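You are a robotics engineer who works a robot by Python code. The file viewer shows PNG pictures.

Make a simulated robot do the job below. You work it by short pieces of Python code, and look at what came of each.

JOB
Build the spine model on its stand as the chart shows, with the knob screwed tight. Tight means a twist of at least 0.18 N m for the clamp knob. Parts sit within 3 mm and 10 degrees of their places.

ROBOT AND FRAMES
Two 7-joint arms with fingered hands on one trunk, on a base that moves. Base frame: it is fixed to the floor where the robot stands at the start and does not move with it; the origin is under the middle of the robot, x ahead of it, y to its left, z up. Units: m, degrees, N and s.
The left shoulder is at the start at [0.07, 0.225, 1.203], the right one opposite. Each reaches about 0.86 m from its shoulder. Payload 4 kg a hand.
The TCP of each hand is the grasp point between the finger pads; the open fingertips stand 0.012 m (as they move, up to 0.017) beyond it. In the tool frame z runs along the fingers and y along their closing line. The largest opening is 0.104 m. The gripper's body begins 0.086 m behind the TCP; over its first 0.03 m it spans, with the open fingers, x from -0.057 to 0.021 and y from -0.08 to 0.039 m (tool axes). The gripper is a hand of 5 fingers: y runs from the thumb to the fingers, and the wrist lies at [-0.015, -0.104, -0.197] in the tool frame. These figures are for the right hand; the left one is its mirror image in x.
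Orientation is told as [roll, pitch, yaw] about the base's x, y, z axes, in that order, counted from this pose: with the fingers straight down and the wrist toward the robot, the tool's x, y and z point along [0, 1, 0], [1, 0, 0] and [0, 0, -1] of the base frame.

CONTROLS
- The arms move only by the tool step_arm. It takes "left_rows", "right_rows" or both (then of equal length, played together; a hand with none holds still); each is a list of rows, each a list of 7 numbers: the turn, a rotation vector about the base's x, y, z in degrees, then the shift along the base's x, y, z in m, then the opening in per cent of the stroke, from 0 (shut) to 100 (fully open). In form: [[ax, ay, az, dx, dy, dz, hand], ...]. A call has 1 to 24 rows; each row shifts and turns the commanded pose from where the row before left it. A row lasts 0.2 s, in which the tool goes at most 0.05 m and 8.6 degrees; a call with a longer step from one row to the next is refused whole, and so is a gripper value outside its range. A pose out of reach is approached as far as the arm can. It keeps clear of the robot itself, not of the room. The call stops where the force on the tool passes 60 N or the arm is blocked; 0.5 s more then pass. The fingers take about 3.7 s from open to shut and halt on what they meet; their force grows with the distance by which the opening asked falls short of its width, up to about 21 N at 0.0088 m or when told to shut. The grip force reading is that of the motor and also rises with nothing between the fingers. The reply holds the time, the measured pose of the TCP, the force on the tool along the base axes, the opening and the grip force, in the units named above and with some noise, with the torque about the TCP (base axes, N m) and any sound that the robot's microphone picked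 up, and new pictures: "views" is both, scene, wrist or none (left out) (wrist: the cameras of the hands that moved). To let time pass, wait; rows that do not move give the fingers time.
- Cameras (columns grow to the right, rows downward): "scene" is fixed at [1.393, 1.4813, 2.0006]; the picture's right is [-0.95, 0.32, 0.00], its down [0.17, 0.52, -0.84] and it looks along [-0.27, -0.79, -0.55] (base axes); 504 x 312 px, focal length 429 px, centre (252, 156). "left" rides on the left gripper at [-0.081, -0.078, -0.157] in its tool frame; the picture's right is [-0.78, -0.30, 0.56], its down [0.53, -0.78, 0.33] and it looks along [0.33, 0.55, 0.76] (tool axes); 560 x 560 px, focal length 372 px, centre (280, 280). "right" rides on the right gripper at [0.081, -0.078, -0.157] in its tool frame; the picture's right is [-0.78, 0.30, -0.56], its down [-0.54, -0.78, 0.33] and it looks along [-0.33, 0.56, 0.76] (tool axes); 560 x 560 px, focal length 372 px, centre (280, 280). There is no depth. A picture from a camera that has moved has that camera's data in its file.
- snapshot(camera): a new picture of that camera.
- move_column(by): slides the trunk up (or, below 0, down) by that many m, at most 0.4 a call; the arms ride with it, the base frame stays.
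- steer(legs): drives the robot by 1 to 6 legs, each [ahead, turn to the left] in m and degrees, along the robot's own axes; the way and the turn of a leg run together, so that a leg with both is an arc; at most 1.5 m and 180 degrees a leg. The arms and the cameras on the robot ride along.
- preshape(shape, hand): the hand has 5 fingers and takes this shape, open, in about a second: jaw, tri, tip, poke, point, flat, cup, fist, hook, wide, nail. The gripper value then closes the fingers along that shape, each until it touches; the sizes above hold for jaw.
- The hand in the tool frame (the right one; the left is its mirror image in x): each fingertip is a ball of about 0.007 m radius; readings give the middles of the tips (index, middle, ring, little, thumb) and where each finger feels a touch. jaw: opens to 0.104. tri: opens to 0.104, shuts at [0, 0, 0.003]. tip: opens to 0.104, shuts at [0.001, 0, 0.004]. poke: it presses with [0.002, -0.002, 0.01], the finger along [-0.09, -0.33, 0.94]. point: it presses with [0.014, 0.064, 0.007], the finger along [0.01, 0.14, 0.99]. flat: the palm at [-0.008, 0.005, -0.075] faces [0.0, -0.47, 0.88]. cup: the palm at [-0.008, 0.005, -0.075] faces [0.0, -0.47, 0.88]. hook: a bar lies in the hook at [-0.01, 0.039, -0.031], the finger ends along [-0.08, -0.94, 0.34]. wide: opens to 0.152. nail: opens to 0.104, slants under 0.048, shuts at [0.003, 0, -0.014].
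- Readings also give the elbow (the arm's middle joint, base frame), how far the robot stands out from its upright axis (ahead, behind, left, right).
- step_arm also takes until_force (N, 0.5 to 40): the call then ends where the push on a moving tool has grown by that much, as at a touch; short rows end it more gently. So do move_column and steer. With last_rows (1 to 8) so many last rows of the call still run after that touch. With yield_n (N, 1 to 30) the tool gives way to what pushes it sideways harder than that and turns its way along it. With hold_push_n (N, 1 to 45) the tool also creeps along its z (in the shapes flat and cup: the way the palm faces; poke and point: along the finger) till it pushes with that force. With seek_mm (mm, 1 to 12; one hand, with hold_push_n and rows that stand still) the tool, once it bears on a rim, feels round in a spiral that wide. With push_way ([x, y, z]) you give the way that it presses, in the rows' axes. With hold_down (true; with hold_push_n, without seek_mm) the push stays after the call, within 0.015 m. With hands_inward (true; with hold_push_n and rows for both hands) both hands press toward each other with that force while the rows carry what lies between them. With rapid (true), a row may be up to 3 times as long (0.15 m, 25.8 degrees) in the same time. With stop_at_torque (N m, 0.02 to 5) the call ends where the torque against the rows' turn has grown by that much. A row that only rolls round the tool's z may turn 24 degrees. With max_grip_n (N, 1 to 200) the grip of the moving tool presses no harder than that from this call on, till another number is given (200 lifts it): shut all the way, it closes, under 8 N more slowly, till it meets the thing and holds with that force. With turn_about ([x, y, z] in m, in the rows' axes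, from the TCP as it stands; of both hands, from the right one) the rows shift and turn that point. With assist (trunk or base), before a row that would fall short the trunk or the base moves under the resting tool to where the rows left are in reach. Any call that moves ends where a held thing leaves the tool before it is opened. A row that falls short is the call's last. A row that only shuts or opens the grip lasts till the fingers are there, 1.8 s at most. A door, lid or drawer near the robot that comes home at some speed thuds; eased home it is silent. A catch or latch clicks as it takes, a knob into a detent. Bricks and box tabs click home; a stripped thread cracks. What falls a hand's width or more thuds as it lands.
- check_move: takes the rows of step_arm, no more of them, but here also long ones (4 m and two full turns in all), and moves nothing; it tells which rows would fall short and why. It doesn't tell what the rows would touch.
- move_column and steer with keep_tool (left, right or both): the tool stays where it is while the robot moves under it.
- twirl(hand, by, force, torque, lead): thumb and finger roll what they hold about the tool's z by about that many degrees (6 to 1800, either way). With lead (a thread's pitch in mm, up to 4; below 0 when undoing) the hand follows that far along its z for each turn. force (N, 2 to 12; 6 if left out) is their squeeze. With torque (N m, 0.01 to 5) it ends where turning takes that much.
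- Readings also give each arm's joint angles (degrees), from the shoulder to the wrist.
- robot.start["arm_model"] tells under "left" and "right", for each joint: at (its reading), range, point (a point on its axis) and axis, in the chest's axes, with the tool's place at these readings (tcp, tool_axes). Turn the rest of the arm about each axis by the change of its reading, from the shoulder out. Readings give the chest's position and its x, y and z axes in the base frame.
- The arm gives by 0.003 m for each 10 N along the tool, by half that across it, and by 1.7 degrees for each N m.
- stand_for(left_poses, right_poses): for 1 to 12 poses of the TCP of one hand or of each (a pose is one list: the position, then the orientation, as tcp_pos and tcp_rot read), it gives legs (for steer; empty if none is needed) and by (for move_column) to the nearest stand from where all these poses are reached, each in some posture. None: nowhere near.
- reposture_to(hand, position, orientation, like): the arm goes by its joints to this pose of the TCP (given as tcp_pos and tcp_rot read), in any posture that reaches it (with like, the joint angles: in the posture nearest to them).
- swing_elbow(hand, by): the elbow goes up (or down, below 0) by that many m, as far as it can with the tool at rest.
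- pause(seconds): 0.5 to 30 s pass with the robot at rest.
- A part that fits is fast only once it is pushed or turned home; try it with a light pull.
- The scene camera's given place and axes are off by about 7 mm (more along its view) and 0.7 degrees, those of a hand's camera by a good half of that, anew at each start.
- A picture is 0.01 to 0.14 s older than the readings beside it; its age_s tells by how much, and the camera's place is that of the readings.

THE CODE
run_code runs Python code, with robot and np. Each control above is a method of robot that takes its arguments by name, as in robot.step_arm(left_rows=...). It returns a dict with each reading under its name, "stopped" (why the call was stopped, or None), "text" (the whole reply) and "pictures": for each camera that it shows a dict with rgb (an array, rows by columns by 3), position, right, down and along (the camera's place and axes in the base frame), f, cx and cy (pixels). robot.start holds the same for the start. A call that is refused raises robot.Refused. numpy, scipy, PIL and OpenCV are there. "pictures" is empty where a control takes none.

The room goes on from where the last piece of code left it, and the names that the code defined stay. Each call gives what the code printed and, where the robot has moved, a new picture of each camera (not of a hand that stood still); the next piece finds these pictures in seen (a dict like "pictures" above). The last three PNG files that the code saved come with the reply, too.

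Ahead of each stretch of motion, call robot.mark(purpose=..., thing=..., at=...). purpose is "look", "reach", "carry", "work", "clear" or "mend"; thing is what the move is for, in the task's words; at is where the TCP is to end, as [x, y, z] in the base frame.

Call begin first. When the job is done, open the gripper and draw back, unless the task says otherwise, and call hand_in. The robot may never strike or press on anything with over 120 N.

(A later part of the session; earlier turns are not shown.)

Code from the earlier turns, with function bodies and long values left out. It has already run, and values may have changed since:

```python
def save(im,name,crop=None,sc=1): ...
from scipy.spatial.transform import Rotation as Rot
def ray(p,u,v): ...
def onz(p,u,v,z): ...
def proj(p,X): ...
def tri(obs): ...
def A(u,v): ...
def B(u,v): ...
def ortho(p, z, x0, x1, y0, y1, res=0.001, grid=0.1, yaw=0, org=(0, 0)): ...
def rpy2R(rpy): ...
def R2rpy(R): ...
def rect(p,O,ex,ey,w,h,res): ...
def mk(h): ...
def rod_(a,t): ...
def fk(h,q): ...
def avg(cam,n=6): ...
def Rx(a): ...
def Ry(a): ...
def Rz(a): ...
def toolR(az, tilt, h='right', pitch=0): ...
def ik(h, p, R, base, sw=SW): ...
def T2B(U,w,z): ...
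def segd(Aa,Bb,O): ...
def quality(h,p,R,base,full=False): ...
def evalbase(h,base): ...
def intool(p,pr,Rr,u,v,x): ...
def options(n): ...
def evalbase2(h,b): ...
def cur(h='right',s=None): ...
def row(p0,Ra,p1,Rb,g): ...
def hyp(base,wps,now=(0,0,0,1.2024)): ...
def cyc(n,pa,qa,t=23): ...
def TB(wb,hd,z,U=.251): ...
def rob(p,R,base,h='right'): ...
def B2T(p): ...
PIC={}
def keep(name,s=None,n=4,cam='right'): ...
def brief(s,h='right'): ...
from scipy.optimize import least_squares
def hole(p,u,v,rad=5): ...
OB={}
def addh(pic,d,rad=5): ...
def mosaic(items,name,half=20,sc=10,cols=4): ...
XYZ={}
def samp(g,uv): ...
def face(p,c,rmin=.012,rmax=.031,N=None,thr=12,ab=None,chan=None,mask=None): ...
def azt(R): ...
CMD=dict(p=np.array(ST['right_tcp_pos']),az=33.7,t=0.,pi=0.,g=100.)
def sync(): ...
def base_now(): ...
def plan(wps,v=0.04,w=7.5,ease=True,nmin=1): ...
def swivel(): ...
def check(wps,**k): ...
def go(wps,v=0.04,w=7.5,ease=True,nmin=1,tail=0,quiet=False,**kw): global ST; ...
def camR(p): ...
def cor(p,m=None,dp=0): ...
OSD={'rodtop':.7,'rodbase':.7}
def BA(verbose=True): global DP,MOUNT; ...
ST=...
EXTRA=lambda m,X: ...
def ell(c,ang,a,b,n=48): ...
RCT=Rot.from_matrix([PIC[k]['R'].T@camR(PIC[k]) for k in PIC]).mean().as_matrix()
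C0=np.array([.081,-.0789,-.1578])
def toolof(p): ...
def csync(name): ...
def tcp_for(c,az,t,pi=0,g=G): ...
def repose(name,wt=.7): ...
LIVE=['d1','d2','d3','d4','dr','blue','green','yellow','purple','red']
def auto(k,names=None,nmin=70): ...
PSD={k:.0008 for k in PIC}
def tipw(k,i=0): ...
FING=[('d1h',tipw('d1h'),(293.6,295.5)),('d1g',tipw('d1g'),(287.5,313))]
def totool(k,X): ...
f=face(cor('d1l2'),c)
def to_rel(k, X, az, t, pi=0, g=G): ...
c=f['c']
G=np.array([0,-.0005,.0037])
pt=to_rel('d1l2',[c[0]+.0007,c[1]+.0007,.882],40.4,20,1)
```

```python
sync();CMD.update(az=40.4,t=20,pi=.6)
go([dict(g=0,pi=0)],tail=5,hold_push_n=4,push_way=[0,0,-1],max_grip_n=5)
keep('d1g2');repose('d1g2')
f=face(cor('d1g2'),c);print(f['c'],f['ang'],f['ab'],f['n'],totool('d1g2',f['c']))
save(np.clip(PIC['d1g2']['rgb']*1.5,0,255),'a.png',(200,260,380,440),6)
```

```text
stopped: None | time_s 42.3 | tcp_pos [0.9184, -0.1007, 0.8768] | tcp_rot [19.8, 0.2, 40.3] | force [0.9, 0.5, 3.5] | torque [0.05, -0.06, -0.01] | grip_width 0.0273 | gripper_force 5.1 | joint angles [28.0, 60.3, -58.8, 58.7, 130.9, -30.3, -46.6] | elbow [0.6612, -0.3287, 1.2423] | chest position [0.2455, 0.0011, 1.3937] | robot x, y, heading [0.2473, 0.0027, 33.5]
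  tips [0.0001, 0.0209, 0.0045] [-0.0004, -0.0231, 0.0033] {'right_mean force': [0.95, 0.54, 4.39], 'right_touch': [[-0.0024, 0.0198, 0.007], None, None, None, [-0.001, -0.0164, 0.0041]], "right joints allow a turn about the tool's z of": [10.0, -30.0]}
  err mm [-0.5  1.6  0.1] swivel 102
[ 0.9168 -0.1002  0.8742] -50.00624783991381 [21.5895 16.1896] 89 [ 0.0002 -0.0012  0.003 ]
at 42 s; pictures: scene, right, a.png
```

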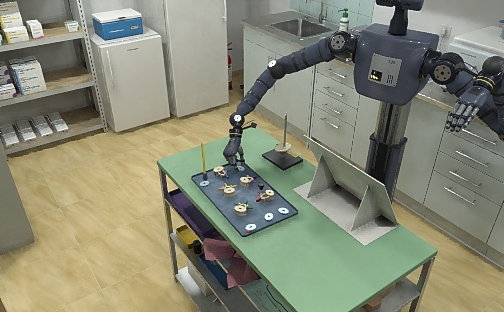

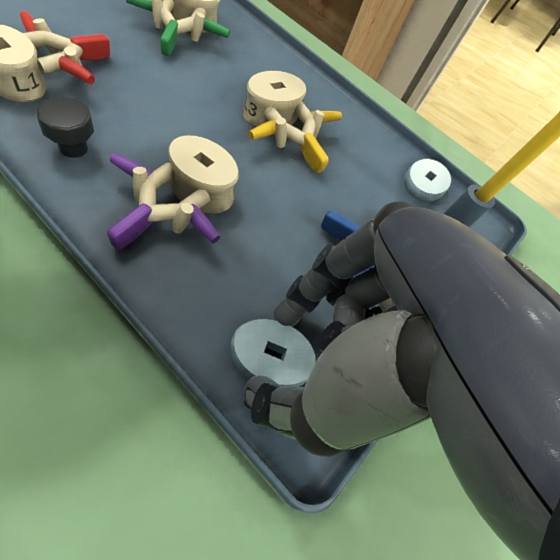

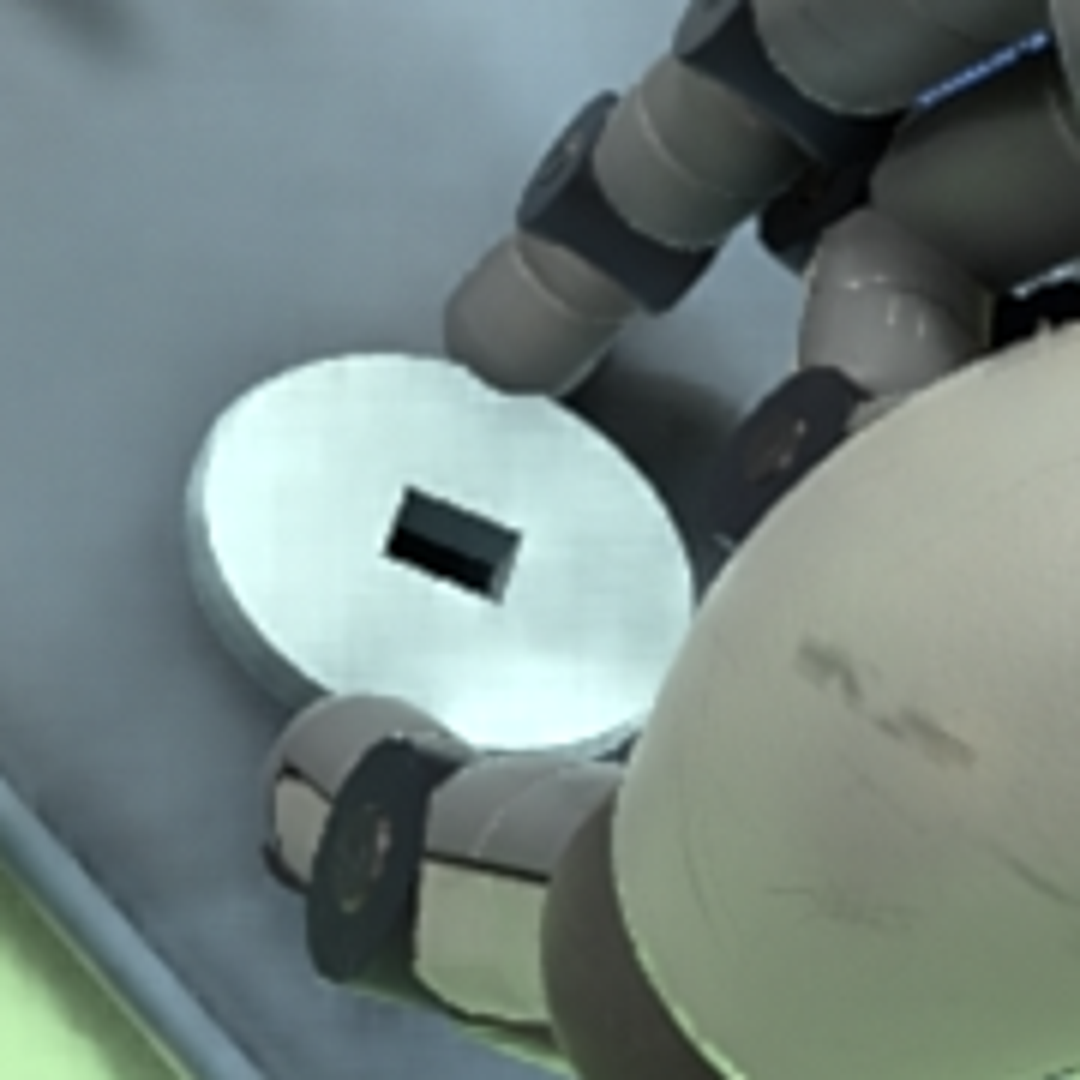

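```python
robot.mark(purpose="carry",thing="first disc",at=[0.692,-0.113,0.954])
sync();CMD.update(az=40.4,t=20,pi=0)
go([dict(dp=[0,0,.010])],v=.004,ease=False)
for i in range(2):
    keep('d1u2',n=2);repose('d1u2');f=face(cor('d1u2'),c+[0,0,.009]);print(f['cuv'],f['ang'],f['ab'],f['n'],totool('d1u2',f['c']))
save(np.clip(PIC['d1u2']['rgb']*1.4,0,255),'a.png',(200,260,380,440),6)
```

```text
stopped: None | time_s 43.4 | tcp_pos [0.9177, -0.1, 0.8842] | tcp_rot [19.7, 0.2, 40.3] | force [-0.2, 0.5, 0.0] | torque [-0.01, 0.01, 0.0] | grip_width 0.0262 | gripper_force 3.0 | joint angles [28.2, 61.9, -59.3, 61.2, 130.0, -29.7, -44.6] | elbow [0.6608, -0.334, 1.2474] | chest position [0.2464, 0.0007, 1.3925] | robot x, y, heading [0.2473, 0.0027, 33.5]
  tips [-0.0013, 0.0215, 0.0038] [-0.0004, -0.0231, 0.0033] {'right_touch': [[-0.0006, 0.0156, 0.004], None, None, None, [0.0, -0.0167, 0.0042]], "right joints allow a turn about the tool's z of": [10.0, -40.0]}
  err mm [-0.7  0.7 -2.6] swivel 102
(np.float64(275.2316473995162), np.float64(351.49861338772126)) -51.37245603392918 [21.447  16.0388] 85 [ 0.0007 -0.0021  0.0019]
(np.float64(275.2388279760448), np.float64(351.52210939170646)) -51.3290147284452 [21.4476 16.0402] 85 [ 0.0007 -0.0022  0.0019]
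at 43 s; pictures: scene, right, a.png
```

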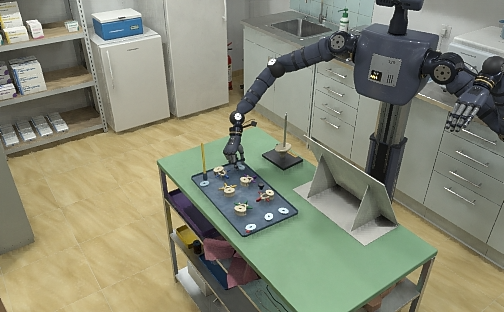

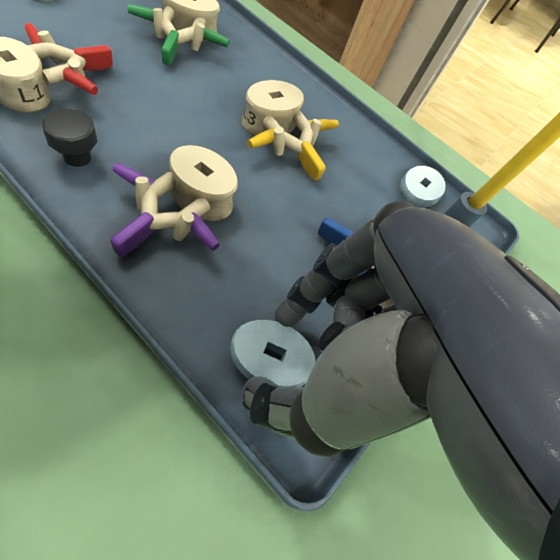

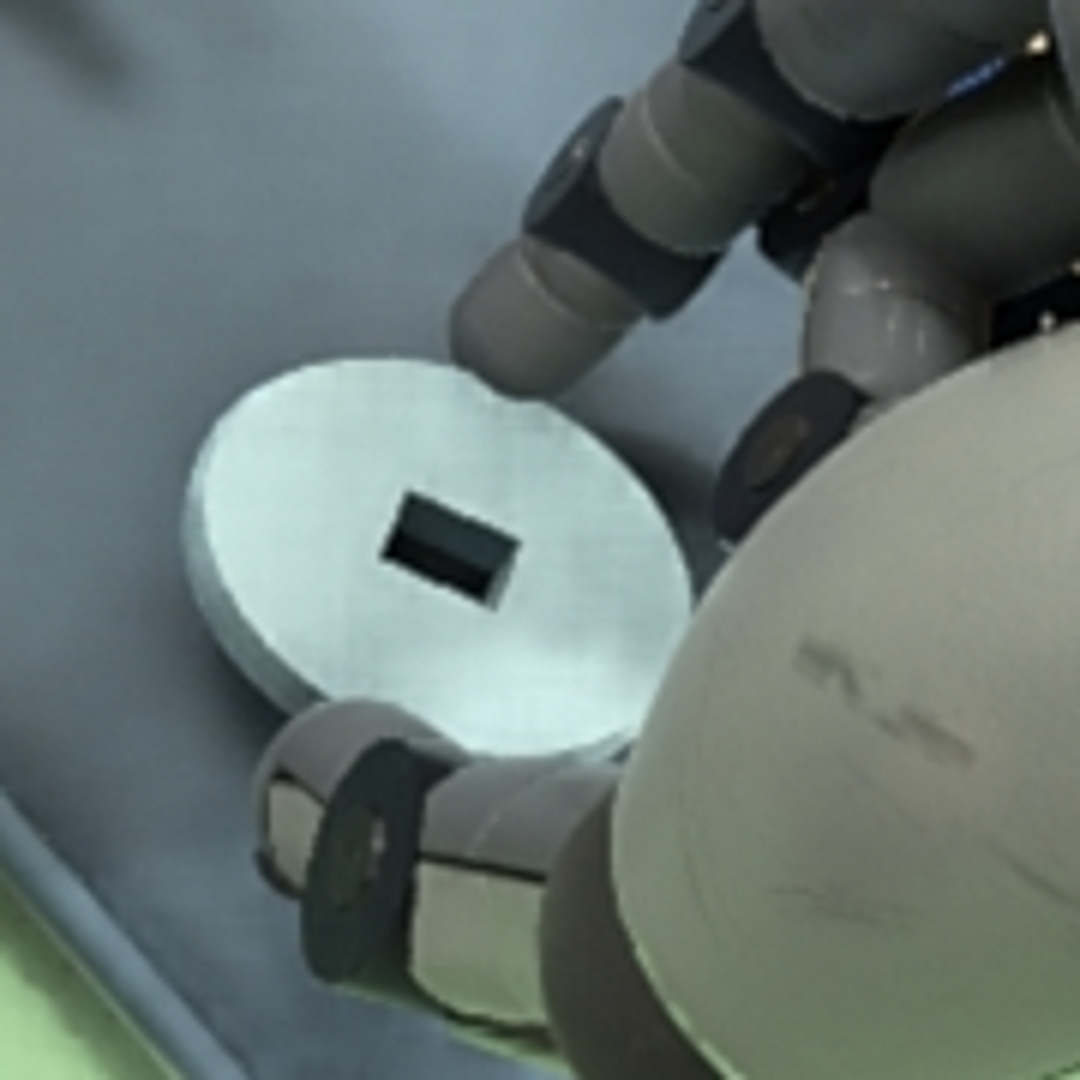

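```python
ST=robot.pause(seconds=2);brief(ST)
keep('d1u3',n=2);repose('d1u3');f=face(cor('d1u3'),c+[0,0,.0075]);print(f['cuv'],f['ang'],f['ab'],f['n'],totool('d1u3',f['c']))
save(np.clip(PIC['d1u3']['rgb']*1.4,0,255),'a.png',(200,260,380,440),6)
```

```text
stopped: None | time_s 45.4 | tcp_pos [0.9178, -0.0998, 0.884] | tcp_rot [19.8, 0.2, 40.3] | force [0.5, 0.5, -0.3] | torque [0.01, 0.03, 0.01] | grip_width 0.0262 | gripper_force 2.9 | joint angles [28.3, 61.9, -59.3, 61.0, 130.1, -29.7, -44.7] | elbow [0.6618, -0.3315, 1.2485] | chest position [0.2463, 0.0007, 1.3925] | robot x, y, heading [0.2473, 0.0027, 33.5]
  tips [-0.0013, 0.0215, 0.0038] [-0.0004, -0.0231, 0.0033] {'right_mean force': [0.11, -0.06, 0.06], 'right_touch': [[-0.0015, 0.0156, 0.0046], None, None, None, [0.0002, -0.017, 0.0043]]}
(np.float64(275.2181118866793), np.float64(351.5040431107728)) -51.40182807631313 [21.6083 16.1431] 83 [ 0.0001 -0.0016  0.0031]
at 45 s; pictures: scene, a.png
```

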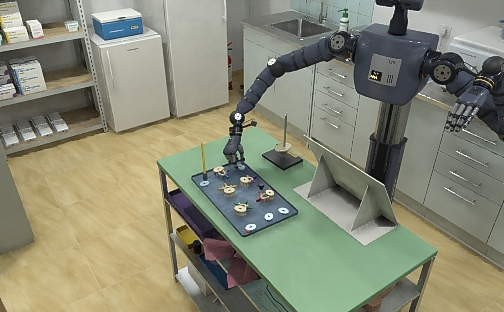

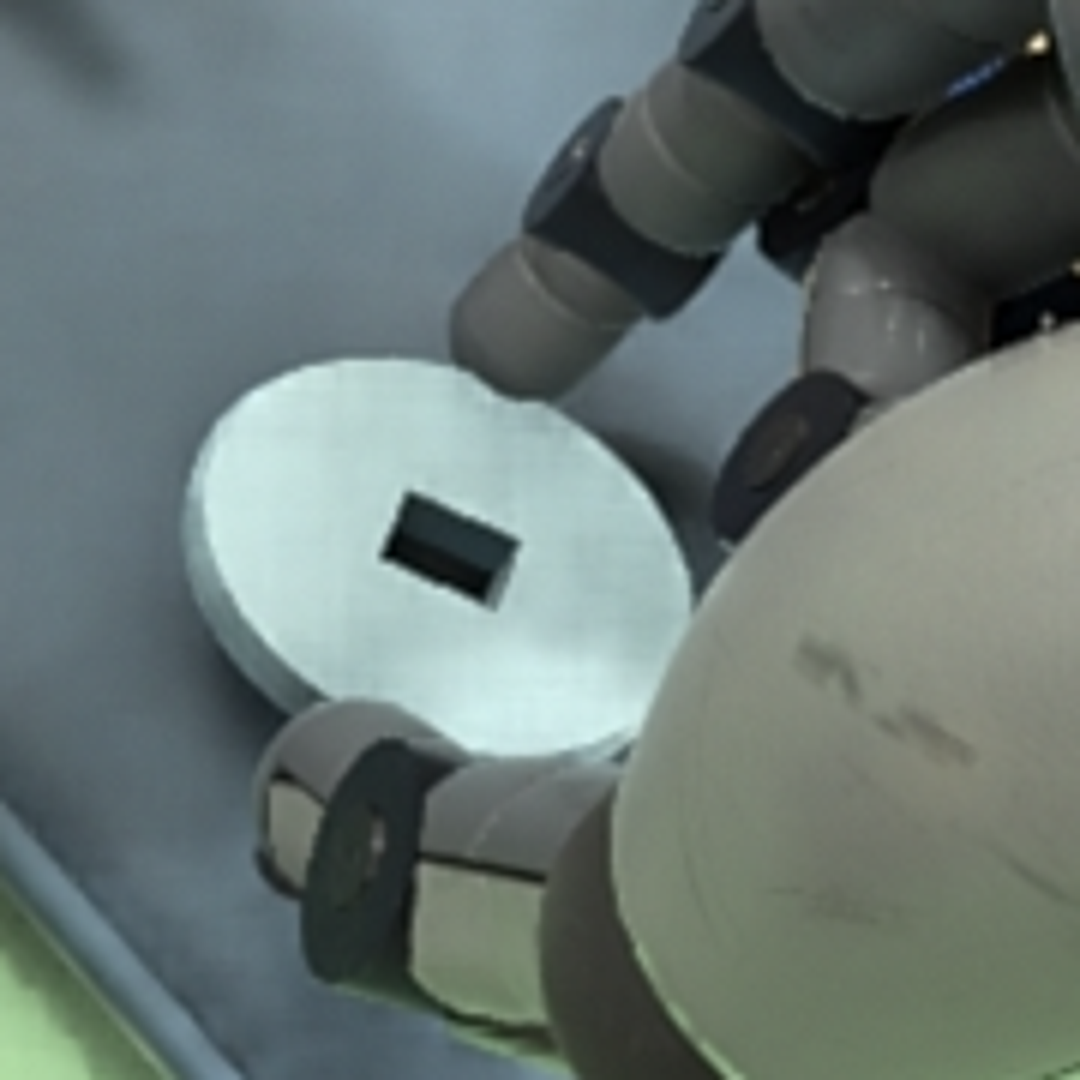

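```python
LIVE.remove('d1')
sync();CMD.update(az=40.3,t=19.8,pi=.2)
ROD=XYZ['rodtop'][:2].copy();SY=20.4
def u2(a): return np.array([np.cos(np.radians(a)),np.sin(np.radians(a)),0])
pre=np.r_[ROD,1.15]-.045*u2(SY+180)
w=[dict(p=[.90,-.10,.98],az=52),dict(p=[.83,-.095,1.11],az=85),dict(p=pre,az=SY+90,t=20,pi=0)]
check(w+[dict(p=np.r_[ROD,1.15]),dict(p=np.r_[ROD,.95])])
if check(w):
    go(w,v=.035,w=6.5);keep('rod1');repose('rod1');save(PIC['rod1']['rgb'],'a.png',None,2);print(PIC['rod1']['sd'])
```

```text
18 rows; arm clearance at swivel 40/60/80/100 [0.056 0.068 0.075 0.078] now 103 | every row is in reach
12 rows; arm clearance at swivel 40/60/80/100 [0.091 0.113 0.127 0.136] now 103 | every row is in reach
stopped: None | time_s 48.5 | tcp_pos [0.7352, -0.0989, 1.1529] | tcp_rot [20.0, 0.4, 110.7] | force [-0.4, 0.2, -0.1] | torque [-0.02, 0.01, 0.02] | grip_width 0.0259 | gripper_force 2.8 | joint angles [45.2, 85.0, -52.9, 104.5, 126.0, -80.4, -57.6] | elbow [0.6441, -0.3986, 1.3683] | chest position [0.2462, 0.0007, 1.3928] | robot x, y, heading [0.2473, 0.0027, 33.5]
  tips [-0.0004, 0.0212, 0.0041] [-0.0004, -0.0231, 0.0033] {'right_touch': [[-0.0002, 0.016, 0.004], None, None, None, [-0.0012, -0.018, 0.005]], "right joints allow a turn about the tool's z of": [130.0, -130.0]}
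  err mm [ 0.9 -1.3  2.9] swivel 92
[0. 0. 0.]
at 48 s; pictures: scene, right, a.png
```

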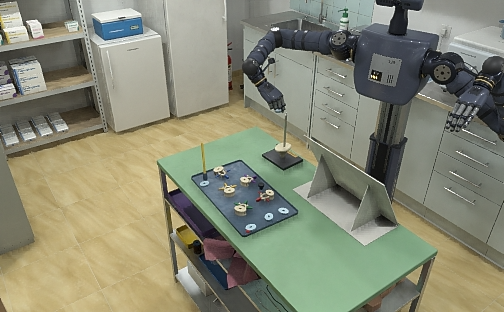

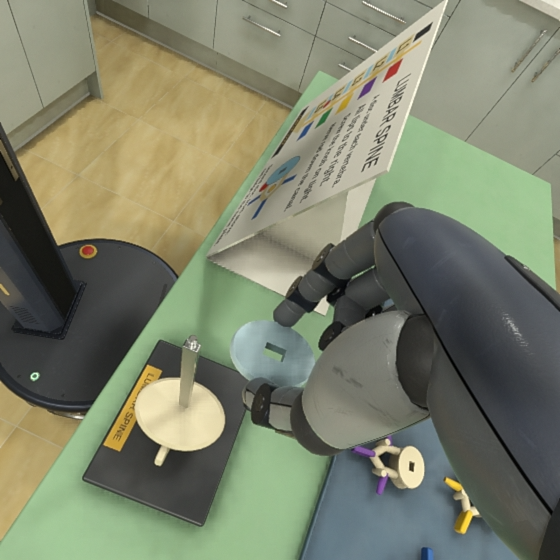

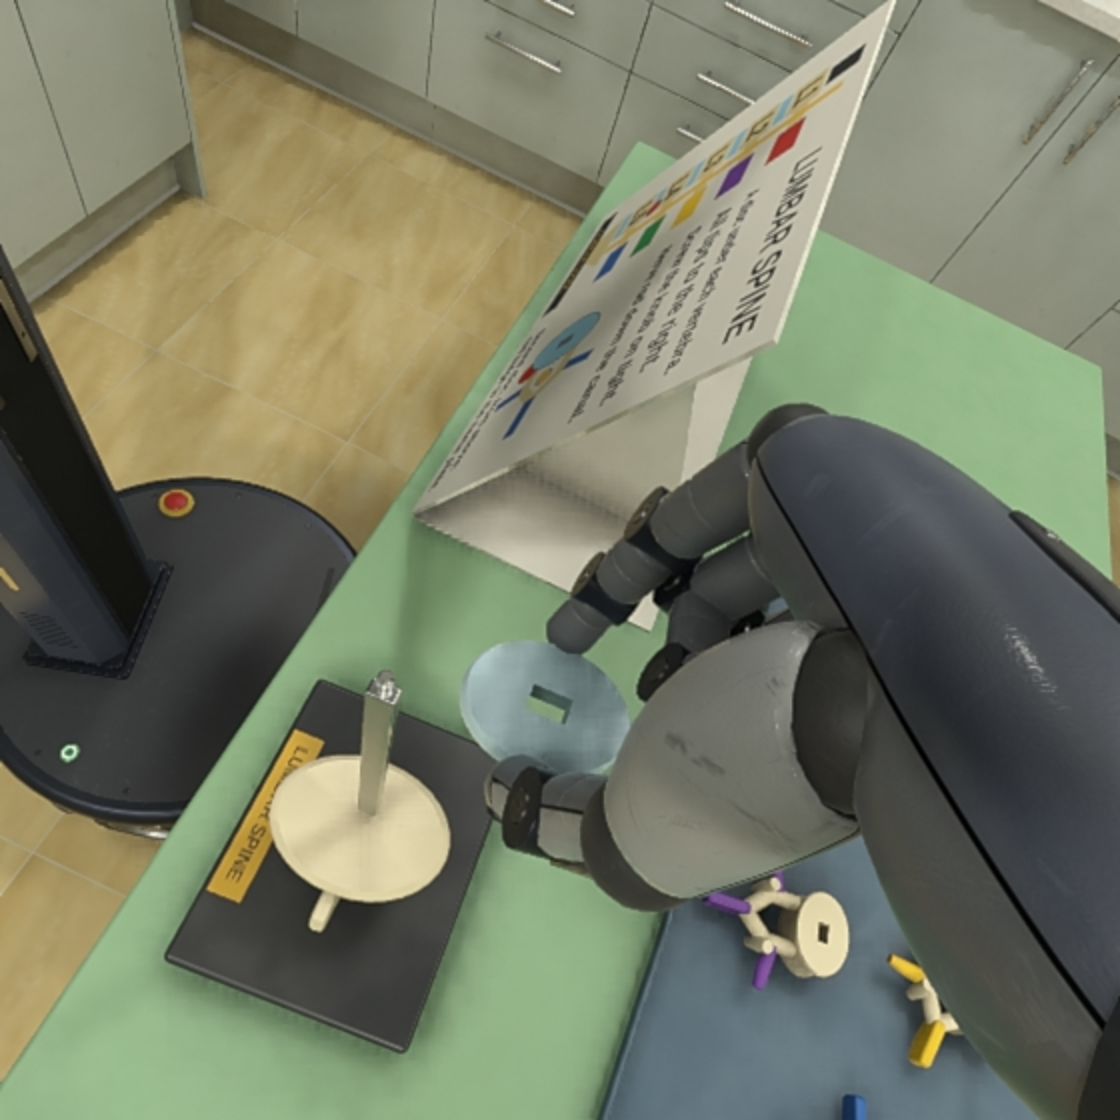

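```python
c=cor('rod1')
for n in ['rodtop','rodbase','plateFL','plateNL','plateFR','plateNR','purple']: print(n,proj(c,XYZ[n]))
mosaic([('rod1',192,345),('rod1',184,400),('rod1',155,370),('rod1',113,445),('rod1',275,352),('r0',234,42)],'a.png',16,14,3)
```

```text
rodtop [193.3238 333.3625]
rodbase [184.401  401.0735]
plateFL [165.0666 370.87  ]
plateNL [149.7927 365.1681]
plateFR [122.4814 452.6136]
plateNR [105.3819 445.6306]
purple [412.0719 466.3059]
at 48 s; pictures: a.png
```

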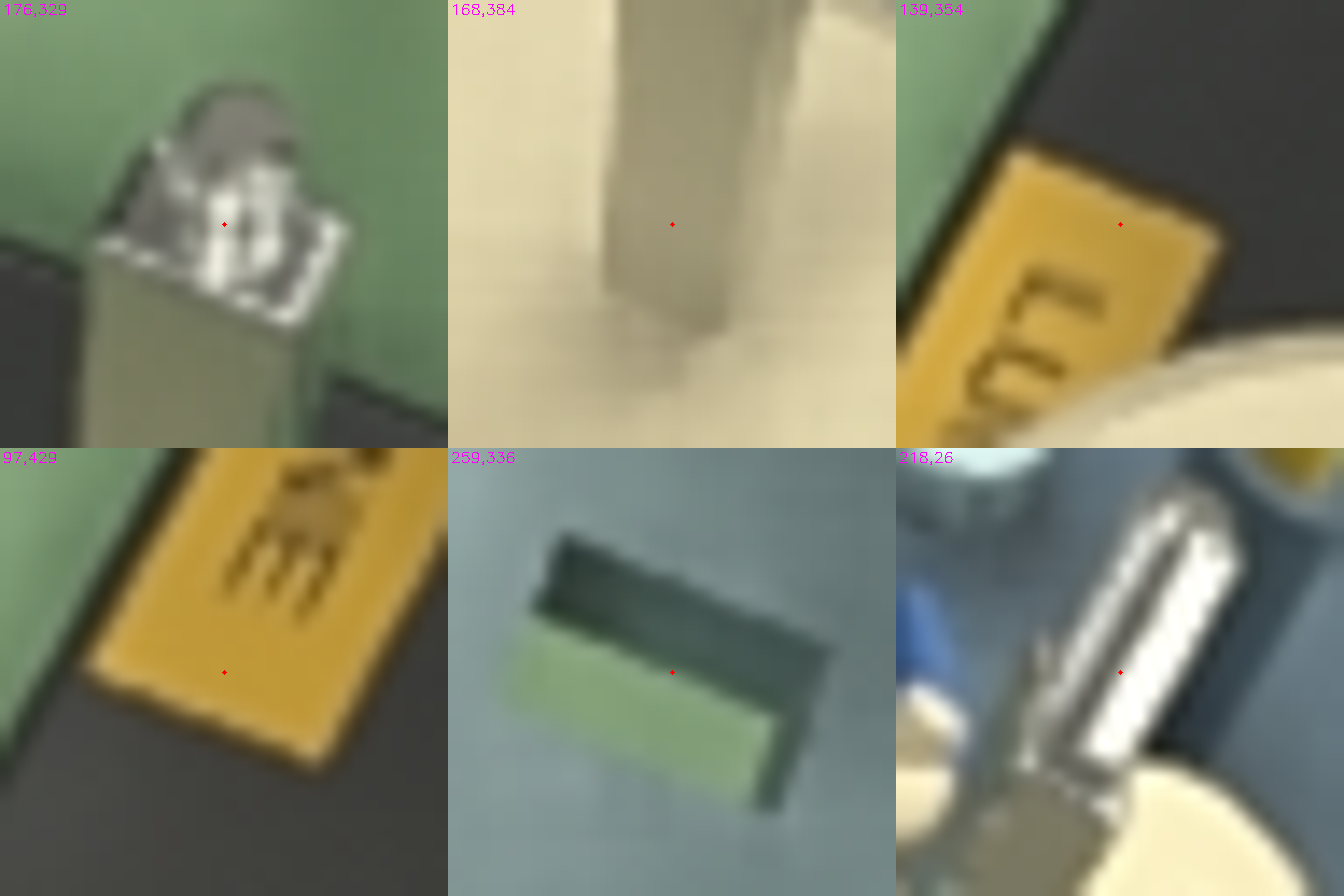

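```python
OB['rodtop'].update(rod1=(193.0,338.6),r0=(239.4,31.1));OB['rodbase']['rod1']=(184.7,404.3)
OB['shoulder']={'rod1':(191.9,345.7),'r0':(231.2,45.8)};OSD['shoulder']=.7
for n,uv in dict(plateNL=(147.5,364.2),plateFL=(162.6,370.9),plateNR=(102.7,444.7),plateFR=(119.9,452.4)).items(): OB[n]['rod1']=uv;OSD[n]=.35
auto('rod1',['purple']);auto('d1l2');auto('d1t2')
class PS(dict):
    def get(s,k,d=None): return dict.get(s,k,.0008)
PSD=PS(PSD)
EXTRA=lambda m,X:[np.diff([X[n][2] for n in('d1','d2','d3','d4','dr')])/.0002,np.diff([X[n][2] for n in X if n.startswith('plate')])/.0002,(X['rodtop']-X['shoulder'])[:2]/.0002,[(X['d1'][2]-.8735)/.001]]+[(proj(cor(k,m),P_)-uv)/1.0 for k,P_,uv in FING]
BA()
def standyaw():
    d=XYZ['plateFL']+XYZ['plateNL']-XYZ['plateFR']-XYZ['plateNR'];return np.degrees(np.arctan2(d[1],d[0]))-90
print('yaw',standyaw())
def camtool():
    # calibrated camera in the tool frame
    return cor(dict(position=C0,right=RCT[:,0],down=RCT[:,1],along=RCT[:,2],f=371.8,cx=280.,cy=280.))
def edges(img,P,Nn,w=3.):
    # strongest colour edge along normals Nn from pixel points P
    s=np.arange(-w,w+.01,.1);uv=P[:,None]+s[None,:,None]*Nn[:,None]
    g=np.sqrt(sum(np.gradient(samp(img[...,c],uv),axis=1)**2 for c in range(3)))*10
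    j=(g*np.exp(-.5*(s/(w*.9))**2)).argmax(1);return P+s[j,None]*Nn,g[np.arange(len(P)),j],(j>1)&(j<len(s)-2)
def fitpose(cam,img,c0,Rm0,a,b,th,skip=(),hb=True,prior=(.004,8),w0=3.,hole=(.00525,.00325)):
    # part frame: x long axis, z up, origin at the middle of the top face
    t=np.radians(np.arange(0,360,4));keepm=np.ones(len(t),bool)
    for a0,hw in skip: keepm&=np.abs((np.degrees(t)-a0+180)%360-180)>hw
    t=t[keepm];M=[np.c_[a*np.cos(t),b*np.sin(t),0*t]];T=[np.c_[-a*np.sin(t),b*np.cos(t),0*t]]
    hx,hy=hole;v=Rm0.T@(cam['position']-c0)
    for sg in(1,-1):
        s=np.linspace(-.75,.75,12);M.append(np.c_[s*hx,0*s+sg*hy,0*s]);T.append(np.c_[1+0*s,0*s,0*s])
        s=np.linspace(-.6,.6,6);M.append(np.c_[0*s+sg*hx,s*hy,0*s]);T.append(np.c_[0*s,1+0*s,0*s])
    if hb:
        if abs(v[1])>abs(v[0]): s=np.linspace(-.5,.5,8);M.append(np.c_[s*hx,0*s-np.sign(v[1])*hy,0*s-th]);T.append(np.c_[1+0*s,0*s,0*s])
        else: s=np.linspace(-.4,.4,6);M.append(np.c_[0*s-np.sign(v[0])*hx,s*hy,0*s-th]);T.append(np.c_[0*s,1+0*s,0*s])
    M=np.vstack(M);T=np.vstack(T);T/=np.linalg.norm(T,axis=1)[:,None];x=np.zeros(6)
    def PR(x,M): return proj(cam,c0+x[:3]+M@(Rm0@Rot.from_rotvec(x[3:]).as_matrix()).T)
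    for w in (w0,w0,2.,1.5,1.2):
        P_=PR(x,M);D=PR(x,M+T*1e-4)-P_;D/=np.linalg.norm(D,axis=1)[:,None];Nn=np.c_[-D[:,1],D[:,0]]
        E,g,ok=edges(img,P_,Nn,w);ok&=g>4
        res=lambda x:np.r_[np.sum((PR(x,M[ok])-E[ok])*Nn[ok],1)/.25,x[:3]/prior[0],x[3:]/np.radians(prior[1])]
        s=least_squares(res,x,loss='cauchy',f_scale=1.5,x_scale=[.001]*3+[.03]*3);x=s.x
    Rm=Rm0@Rot.from_rotvec(x[3:]).as_matrix();bx=np.array([[sx*hx,sy*hy,-th] for sx in(1,-1) for sy in(1,-1)])
    return dict(c=c0+x[:3],R=Rm,x=np.r_[x[:3]*1000,np.degrees(x[3:])].round(2),n=(int((np.abs(s.fun[:-6])<2).sum()),len(M)),uv=np.r_[PR(x,M),PR(x,bx)],cuv=PR(x,np.zeros(3)))
Rd=toolR(40.4,20).T@Rz(-49.6);it=[]
for k,c0 in [('d1t2',[.0005,-.002,.003]),('d1g2',[0,-.0012,.003]),('d1u3',[0,-.0016,.003]),('rod1',[0,-.0016,.003])]:
    H=fitpose(camtool(),PIC[k]['rgb'],np.array(c0),Rd,.0216,.0162,.009,skip=[(90,22),(270,35),(-20,25)]);print(k,H['c'],H['x'],H['n'],H['cuv']);it.append((k,*H['cuv'],H['uv']))
mosaic(it,'a.png',50,6,2)
```

```text
rod1 purple [0.9326 0.0154 0.89  ] -67.1 [22.41 16.46] 113
d1l2 d2 [ 1.1037 -0.0348  0.8742] 16.6 [21.88 16.3 ] 90
d1l2 yellow [1.0177 0.0688 0.89  ] 1.1 [23.37 16.97] 116
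d1l2 purple [0.9328 0.0159 0.89  ] -68.3 [22.06 16.51] 114
d1l2 red [0.8587 0.1377 0.89  ] -75.6 [20.89 15.97] 113
d1t2 d2 [ 1.1038 -0.0351  0.8742] 16.5 [21.92 16.31] 119
d1t2 yellow [1.0181 0.0686 0.89  ] 1.0 [23.4  16.98] 120
d1t2 purple [0.9331 0.0155 0.89  ] -68.1 [22.08 16.48] 118
cost 15.95992951785559 93 mount [-0.4182 -0.7714  0.2797] [ 1.3435 -0.2783  6.6004] sd [0.0676 0.0732 0.0901] [0.4385 0.4813 0.967 ]
{'d1h': array([-0. , -0.4,  0.9]), 'd1l': array([-0.8, -0.3,  0. ]), 'd1l2': array([ 0.3,  0.3, -0.4]), 'd1t': array([ 0. , -0. , -0.3]), 'd1t2': array([-0.2,  0.6, -0.2]), 'r0': array([ 0.1, -0.2, -0.1]), 'r1': array([-1.4, -0.7,  1. ]), 'r2': array([ 0.6, -1.1,  0.1]), 'rod1': array([ 0.9,  0.7, -0.2])}
purple [0.9332 0.0156 0.8894] [0.6 0.6 0.9]
blue [ 1.0218 -0.101   0.8889] [2.8 0.8 2.3]
d2 [ 1.1031 -0.035   0.8737] [0.9 0.8 0.8]
green [1.0093 0.1988 0.8893] [0.8 0.9 0.9]
red [0.8593 0.1368 0.8896] [0.6 0.7 0.8]
yellow [1.0178 0.0684 0.8894] [0.7 0.8 0.9]
d1 [ 0.9111 -0.0968  0.8737] [0.5 0.5 0.8]
d3 [0.8406 0.2471 0.8737] [0.8 0.9 0.8]
d4 [0.9096 0.2625 0.8736] [0.8 1.  0.8]
dr [0.9978 0.2987 0.8736] [0.9 1.1 0.8]
plateFL [ 0.6423 -0.0948  0.8774] [0.7 0.6 1.2]
plateNR [ 0.6557 -0.1872  0.8774] [0.7 0.6 1.2]
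plateNL [ 0.6243 -0.1015  0.8774] [0.6 0.6 1.2]
plateFR [ 0.6737 -0.181   0.8774] [0.7 0.6 1.2]
rodtop [ 0.6949 -0.1139  1.1192] [0.7 0.5 1. ]
rodbase [ 0.6949 -0.1139  0.9366] [0.7 0.6 1.5]
shoulder [ 0.6949 -0.1139  1.1075] [0.7 0.6 1. ]
yaw 20.092061047490574
d1t2 [ 0.0003 -0.0028  0.0034] [-0.23 -0.76  0.37  0.82  1.25  0.31] (88, 91) [273.4944 353.1256]
d1g2 [-0.0003 -0.0011  0.0032] [-0.28  0.08  0.18  0.29  0.99 -0.07] (86, 91) [275.5676 350.6651]
d1u3 [-0.0004 -0.0015  0.0035] [-0.42  0.13  0.5   0.63  0.89 -1.83] (86, 91) [275.2535 351.5293]
rod1 [-0.0007 -0.0016  0.0042] [-0.71 -0.02  1.17  3.26  1.5  -1.02] (87, 91) [274.8923 352.3036]
at 48 s; pictures: a.png
```

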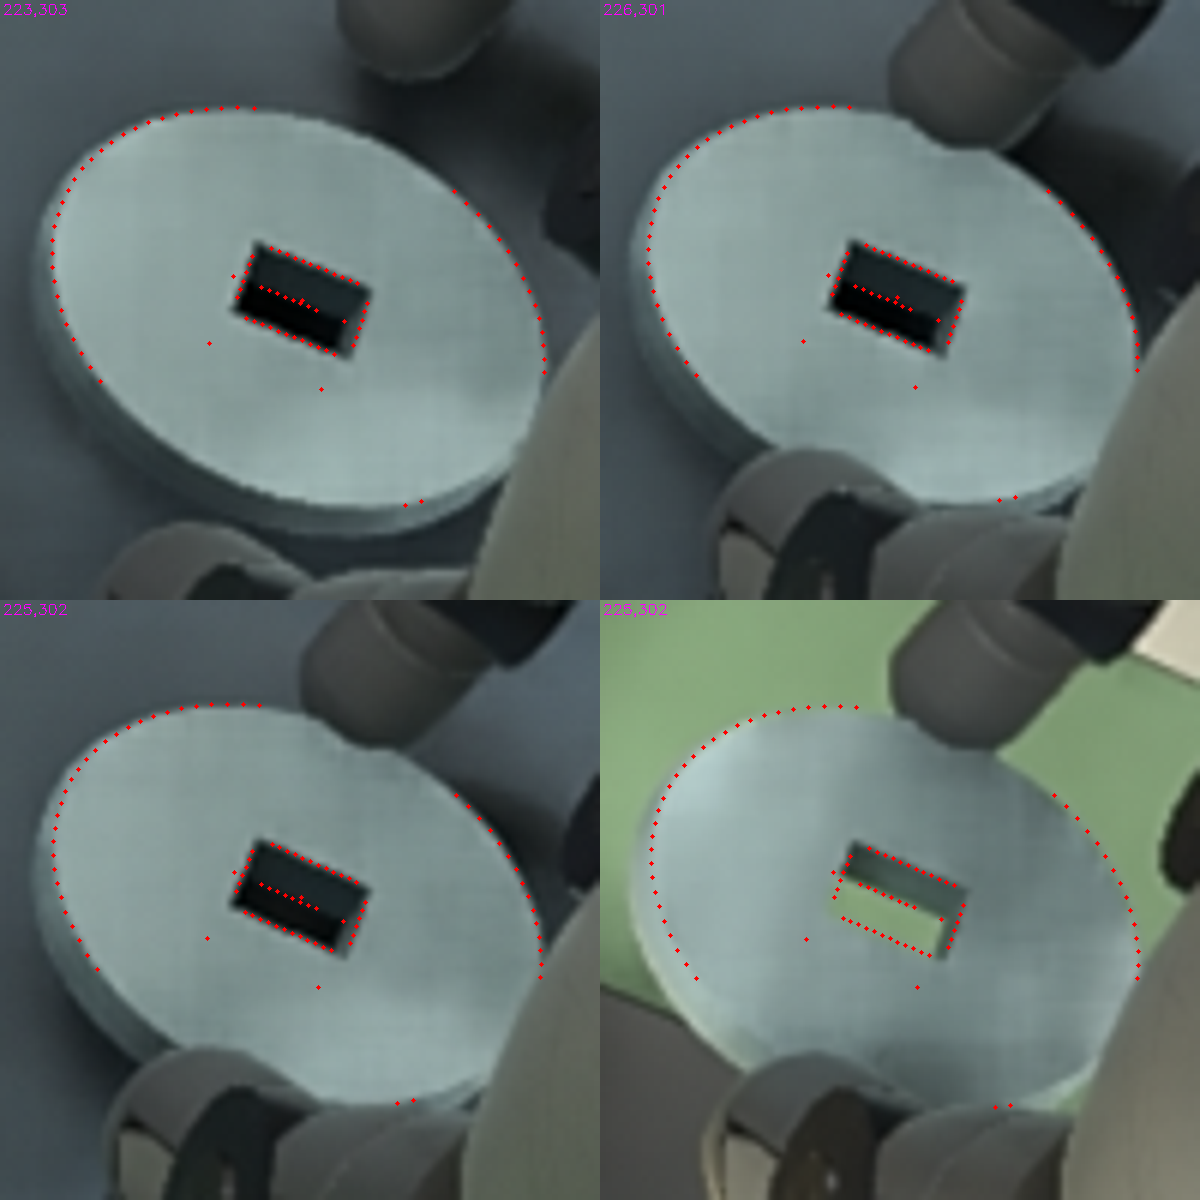

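```python
SY=20.1;ROD=XYZ['rodtop'][:2].copy();ZT=XYZ['rodtop'][2]
def truepose(k): t,R=toolof(k);return t+DP.get(k,0),R
def adopt(k):
    # let the command bookkeeping equal the best estimate of the present pose
    t,R=truepose(k);a,ti,pi=azt(R);a+=360*round((CMD['az']-a)/360)
    print('adopt',((t-CMD['p'])*1000).round(1),np.round([a-CMD['az'],ti-CMD['t'],pi-CMD['pi']],2));CMD.update(p=t,az=a,t=ti,pi=pi)
Hc=np.array([-.0005,-.0018,.0037])
adopt('rod1')
az=SY+90+1.5
go([dict(p=tcp_for(np.r_[ROD,ZT+.009+.010],az,20.5,0,Hc),az=az,t=20.5,pi=0),dict(dp=[0,0,-.008])],v=.009,tail=2)
keep('rod2');repose('rod2')
c=cor('rod2');print(toolof('rod2')[0]+toolof('rod2')[1]@Hc)
mosaic([('rod2',275,352,[proj(c,XYZ['rodtop'])])],'a.png',16,28,1);save(PIC['rod2']['rgb'],'b.png',(100,300,360,560),4)
```

```text
adopt [ 1.5 -0.3  2.6] [ 0.33 -0.    0.42]
stopped: None | time_s 50.6 | tcp_pos [0.6936, -0.1123, 1.1329] | tcp_rot [20.8, -0.3, 111.2] | force [-0.2, 0.2, 0.2] | torque [0.0, 0.01, 0.01] | grip_width 0.0247 | gripper_force 2.8 | joint angles [40.4, 91.4, -56.3, 112.1, 128.7, -72.8, -61.5] | elbow [0.6243, -0.4151, 1.3948] | chest position [0.246, 0.0006, 1.3928] | robot x, y, heading [0.2473, 0.0027, 33.5]
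  tips [0.0004, 0.0216, 0.0046] [-0.0004, -0.0231, 0.0033] {'right_mean force': [0.15, -0.52, -0.24], 'right_touch': [[-0.0009, 0.0156, 0.0043], None, None, None, [0.0007, -0.0172, 0.0053]], "right joints allow a turn about the tool's z of": [130.0, -140.0]}
  err mm [-1.4 -0.4 -1. ] swivel 101
[ 0.6931 -0.1143  1.1291]
at 51 s; pictures: scene, right, a.png, b.png
```

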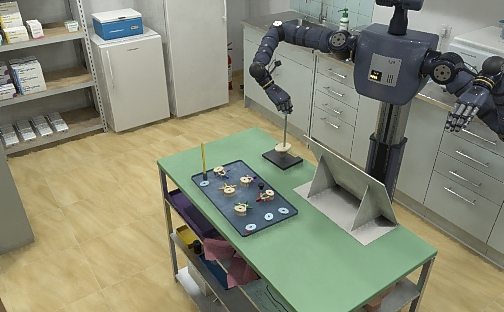

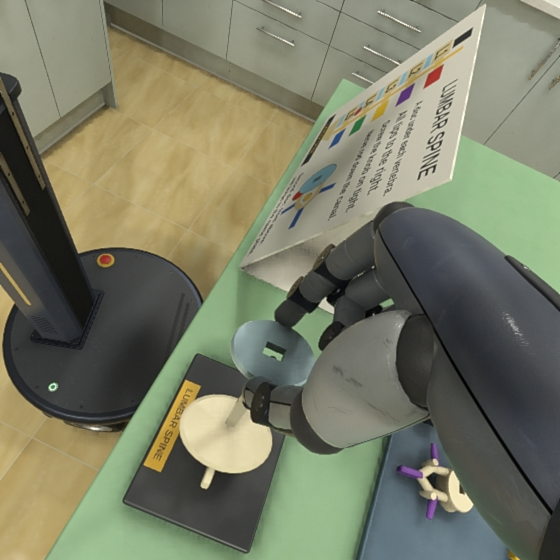

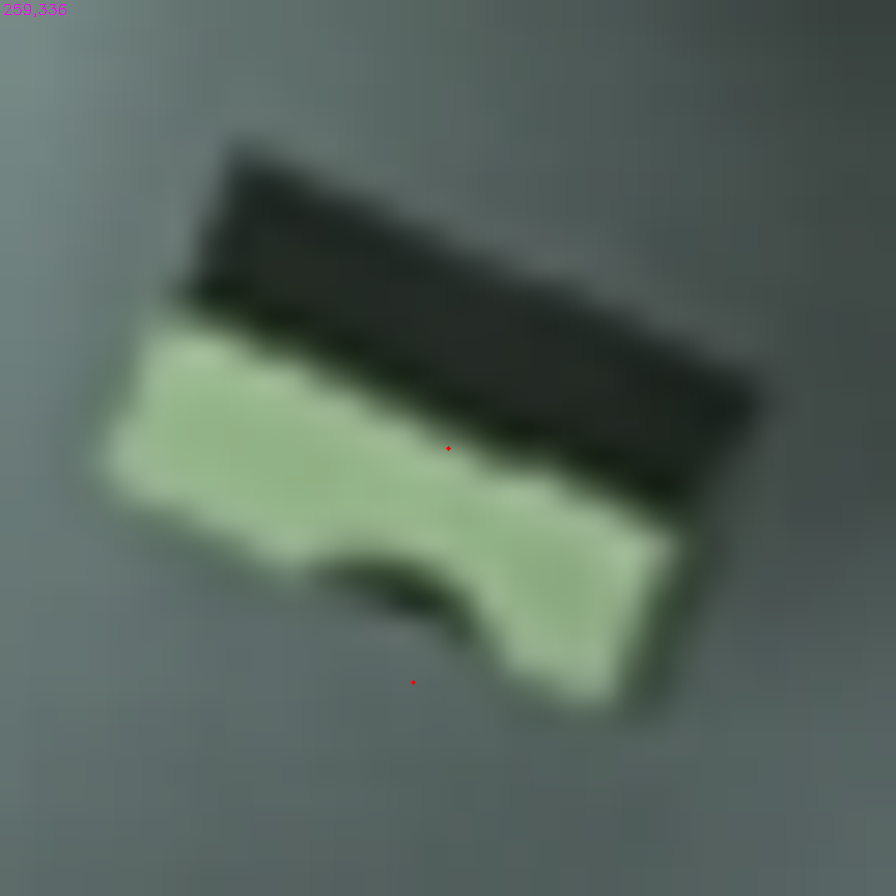

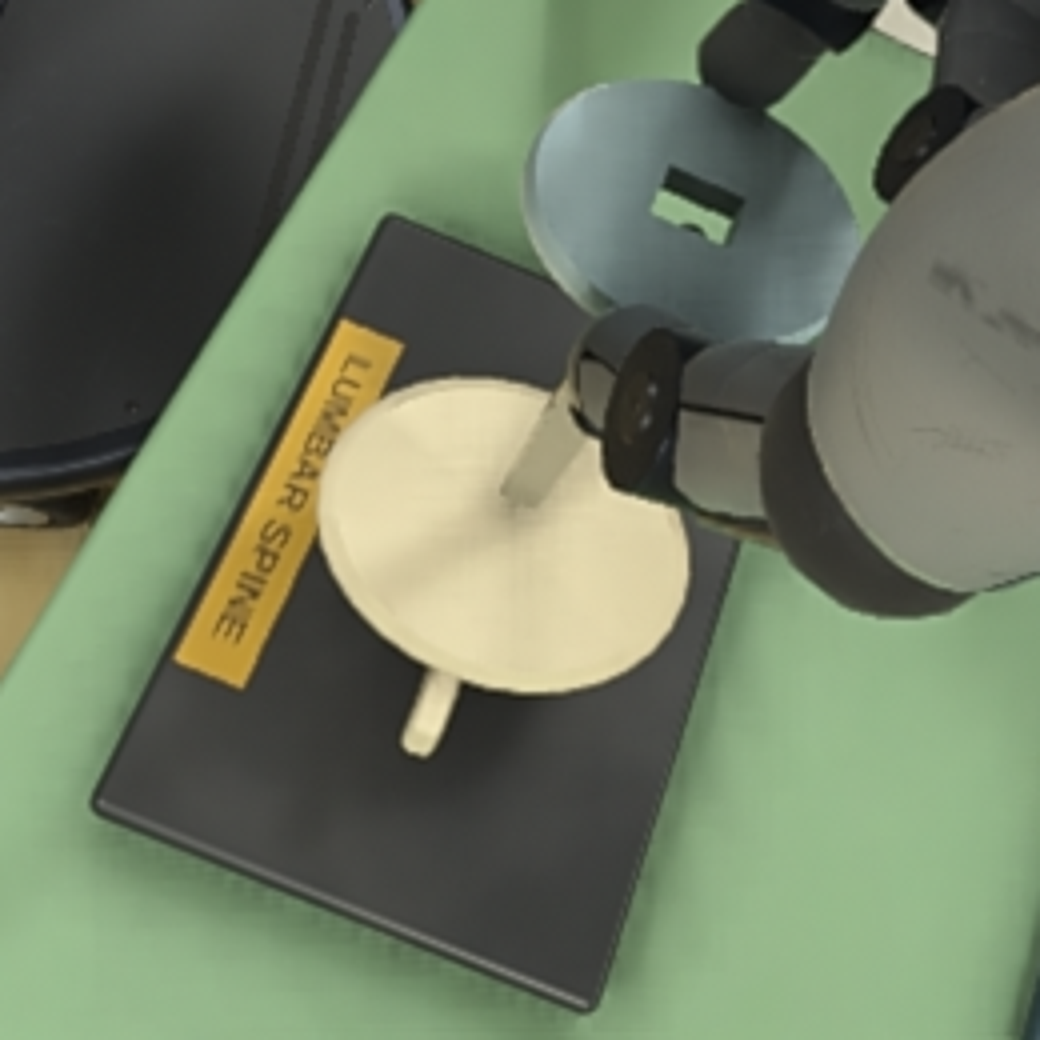

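```python
dxy=-.0006*u2(CMD['az'])-.0004*u2(CMD['az']+90)
go([dict(dp=dxy+[0,0,-.0005]),dict(dp=[0,0,-.010])],v=.0015,ease=False,until_force=2)
keep('rod3');repose('rod3')
c=cor('rod3');print(toolof('rod3')[0]+toolof('rod3')[1]@Hc)
mosaic([('rod3',275,352,[proj(c,XYZ['rodtop'])])],'a.png',16,28,1)
```

```text
stopped: None | time_s 52.6 | tcp_pos [0.6939, -0.1128, 1.1215] | tcp_rot [20.8, -0.3, 111.2] | force [-0.4, 0.2, -0.1] | torque [0.0, 0.0, 0.04] | grip_width 0.0247 | gripper_force 3.1 | joint angles [39.4, 90.8, -57.1, 111.4, 128.1, -71.7, -62.6] | elbow [0.6269, -0.4152, 1.3919] | chest position [0.2462, 0.0007, 1.3928] | robot x, y, heading [0.2473, 0.0027, 33.5]
  tips [0.0004, 0.0216, 0.0046] [-0.0004, -0.0231, 0.0033] {'right_touch': [[-0.0014, 0.0165, 0.0038], None, None, None, [0.0002, -0.0164, 0.0046]], "right joints allow a turn about the tool's z of": [140.0, -140.0]}
  err mm [-1.7 -0.5 -1.9] swivel 102
[ 0.6937 -0.1146  1.118 ]
at 53 s; pictures: scene, right, a.png
```

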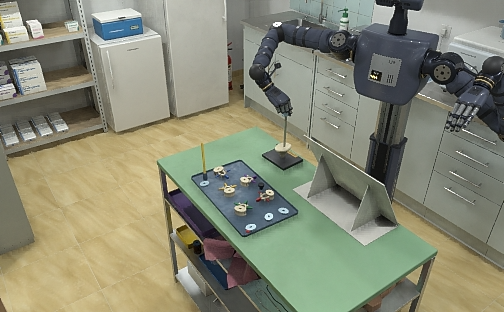

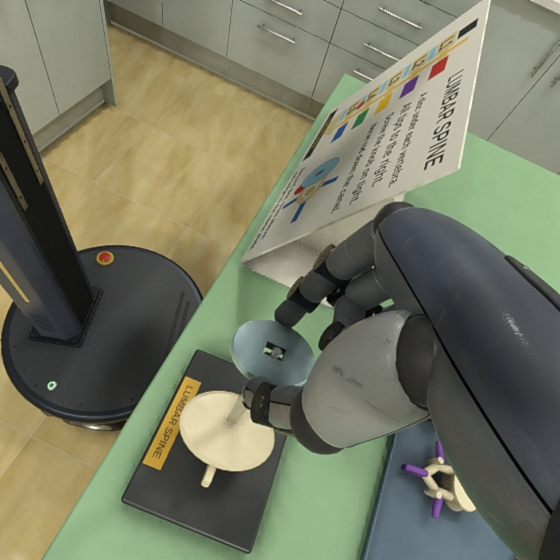

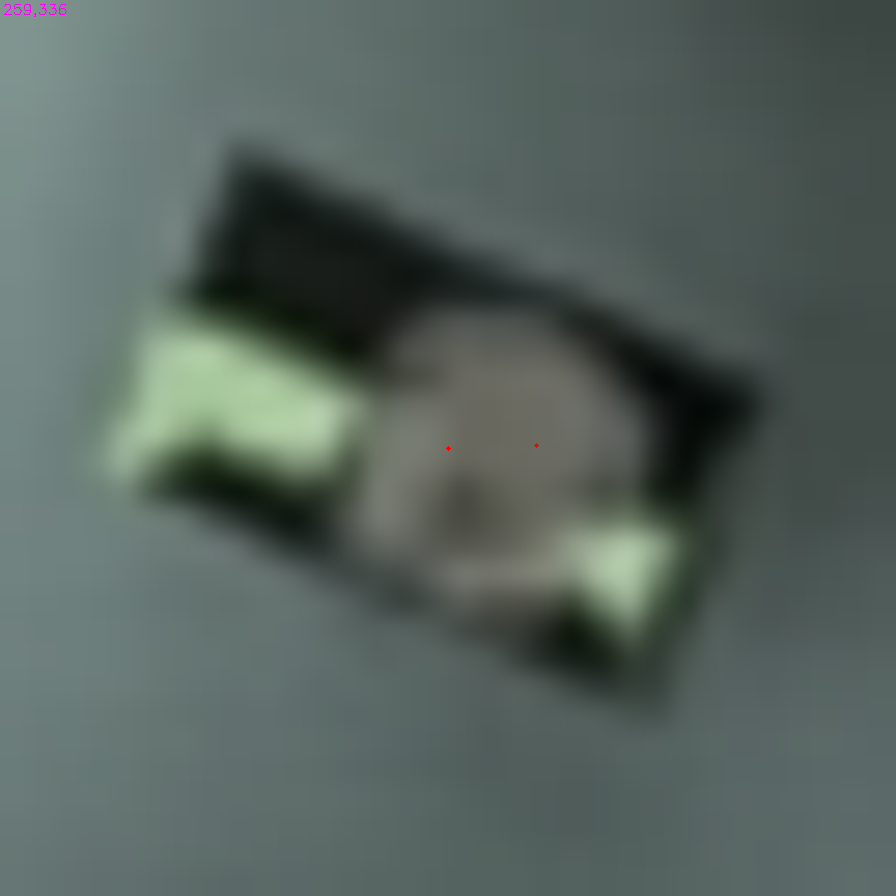

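```python
dxy=-.0002*u2(CMD['az'])-.0011*u2(CMD['az']+90)
go([dict(dp=dxy),dict(dp=[0,0,-.014])],v=.0011,ease=False,until_force=2)
keep('rod4');repose('rod4')
c=cor('rod4');print(toolof('rod4')[0]+toolof('rod4')[1]@Hc)
mosaic([('rod4',277,348,[proj(c,XYZ['rodtop'])])],'a.png',20,24,1)
```

```text
stopped: None | time_s 55.8 | tcp_pos [0.6959, -0.1122, 1.1077] | tcp_rot [20.8, -0.3, 111.2] | force [0.5, 0.4, 0.0] | torque [-0.02, -0.04, 0.0] | grip_width 0.0246 | gripper_force 2.6 | joint angles [38.4, 89.7, -57.9, 110.4, 127.2, -70.6, -63.6] | elbow [0.6305, -0.4122, 1.3855] | chest position [0.2463, 0.0007, 1.3928] | robot x, y, heading [0.2473, 0.0027, 33.5]
  tips [0.0004, 0.0216, 0.0046] [-0.0004, -0.0231, 0.0033] {'right_touch': [[-0.0008, 0.0163, 0.0043], None, None, None, [-0.0007, -0.0171, 0.0056]], "right joints allow a turn about the tool's z of": [140.0, -140.0]}
  err mm [-0.8 -0.1 -1.7] swivel 102
[ 0.6951 -0.114   1.1043]
at 56 s; pictures: scene, right, a.png
```

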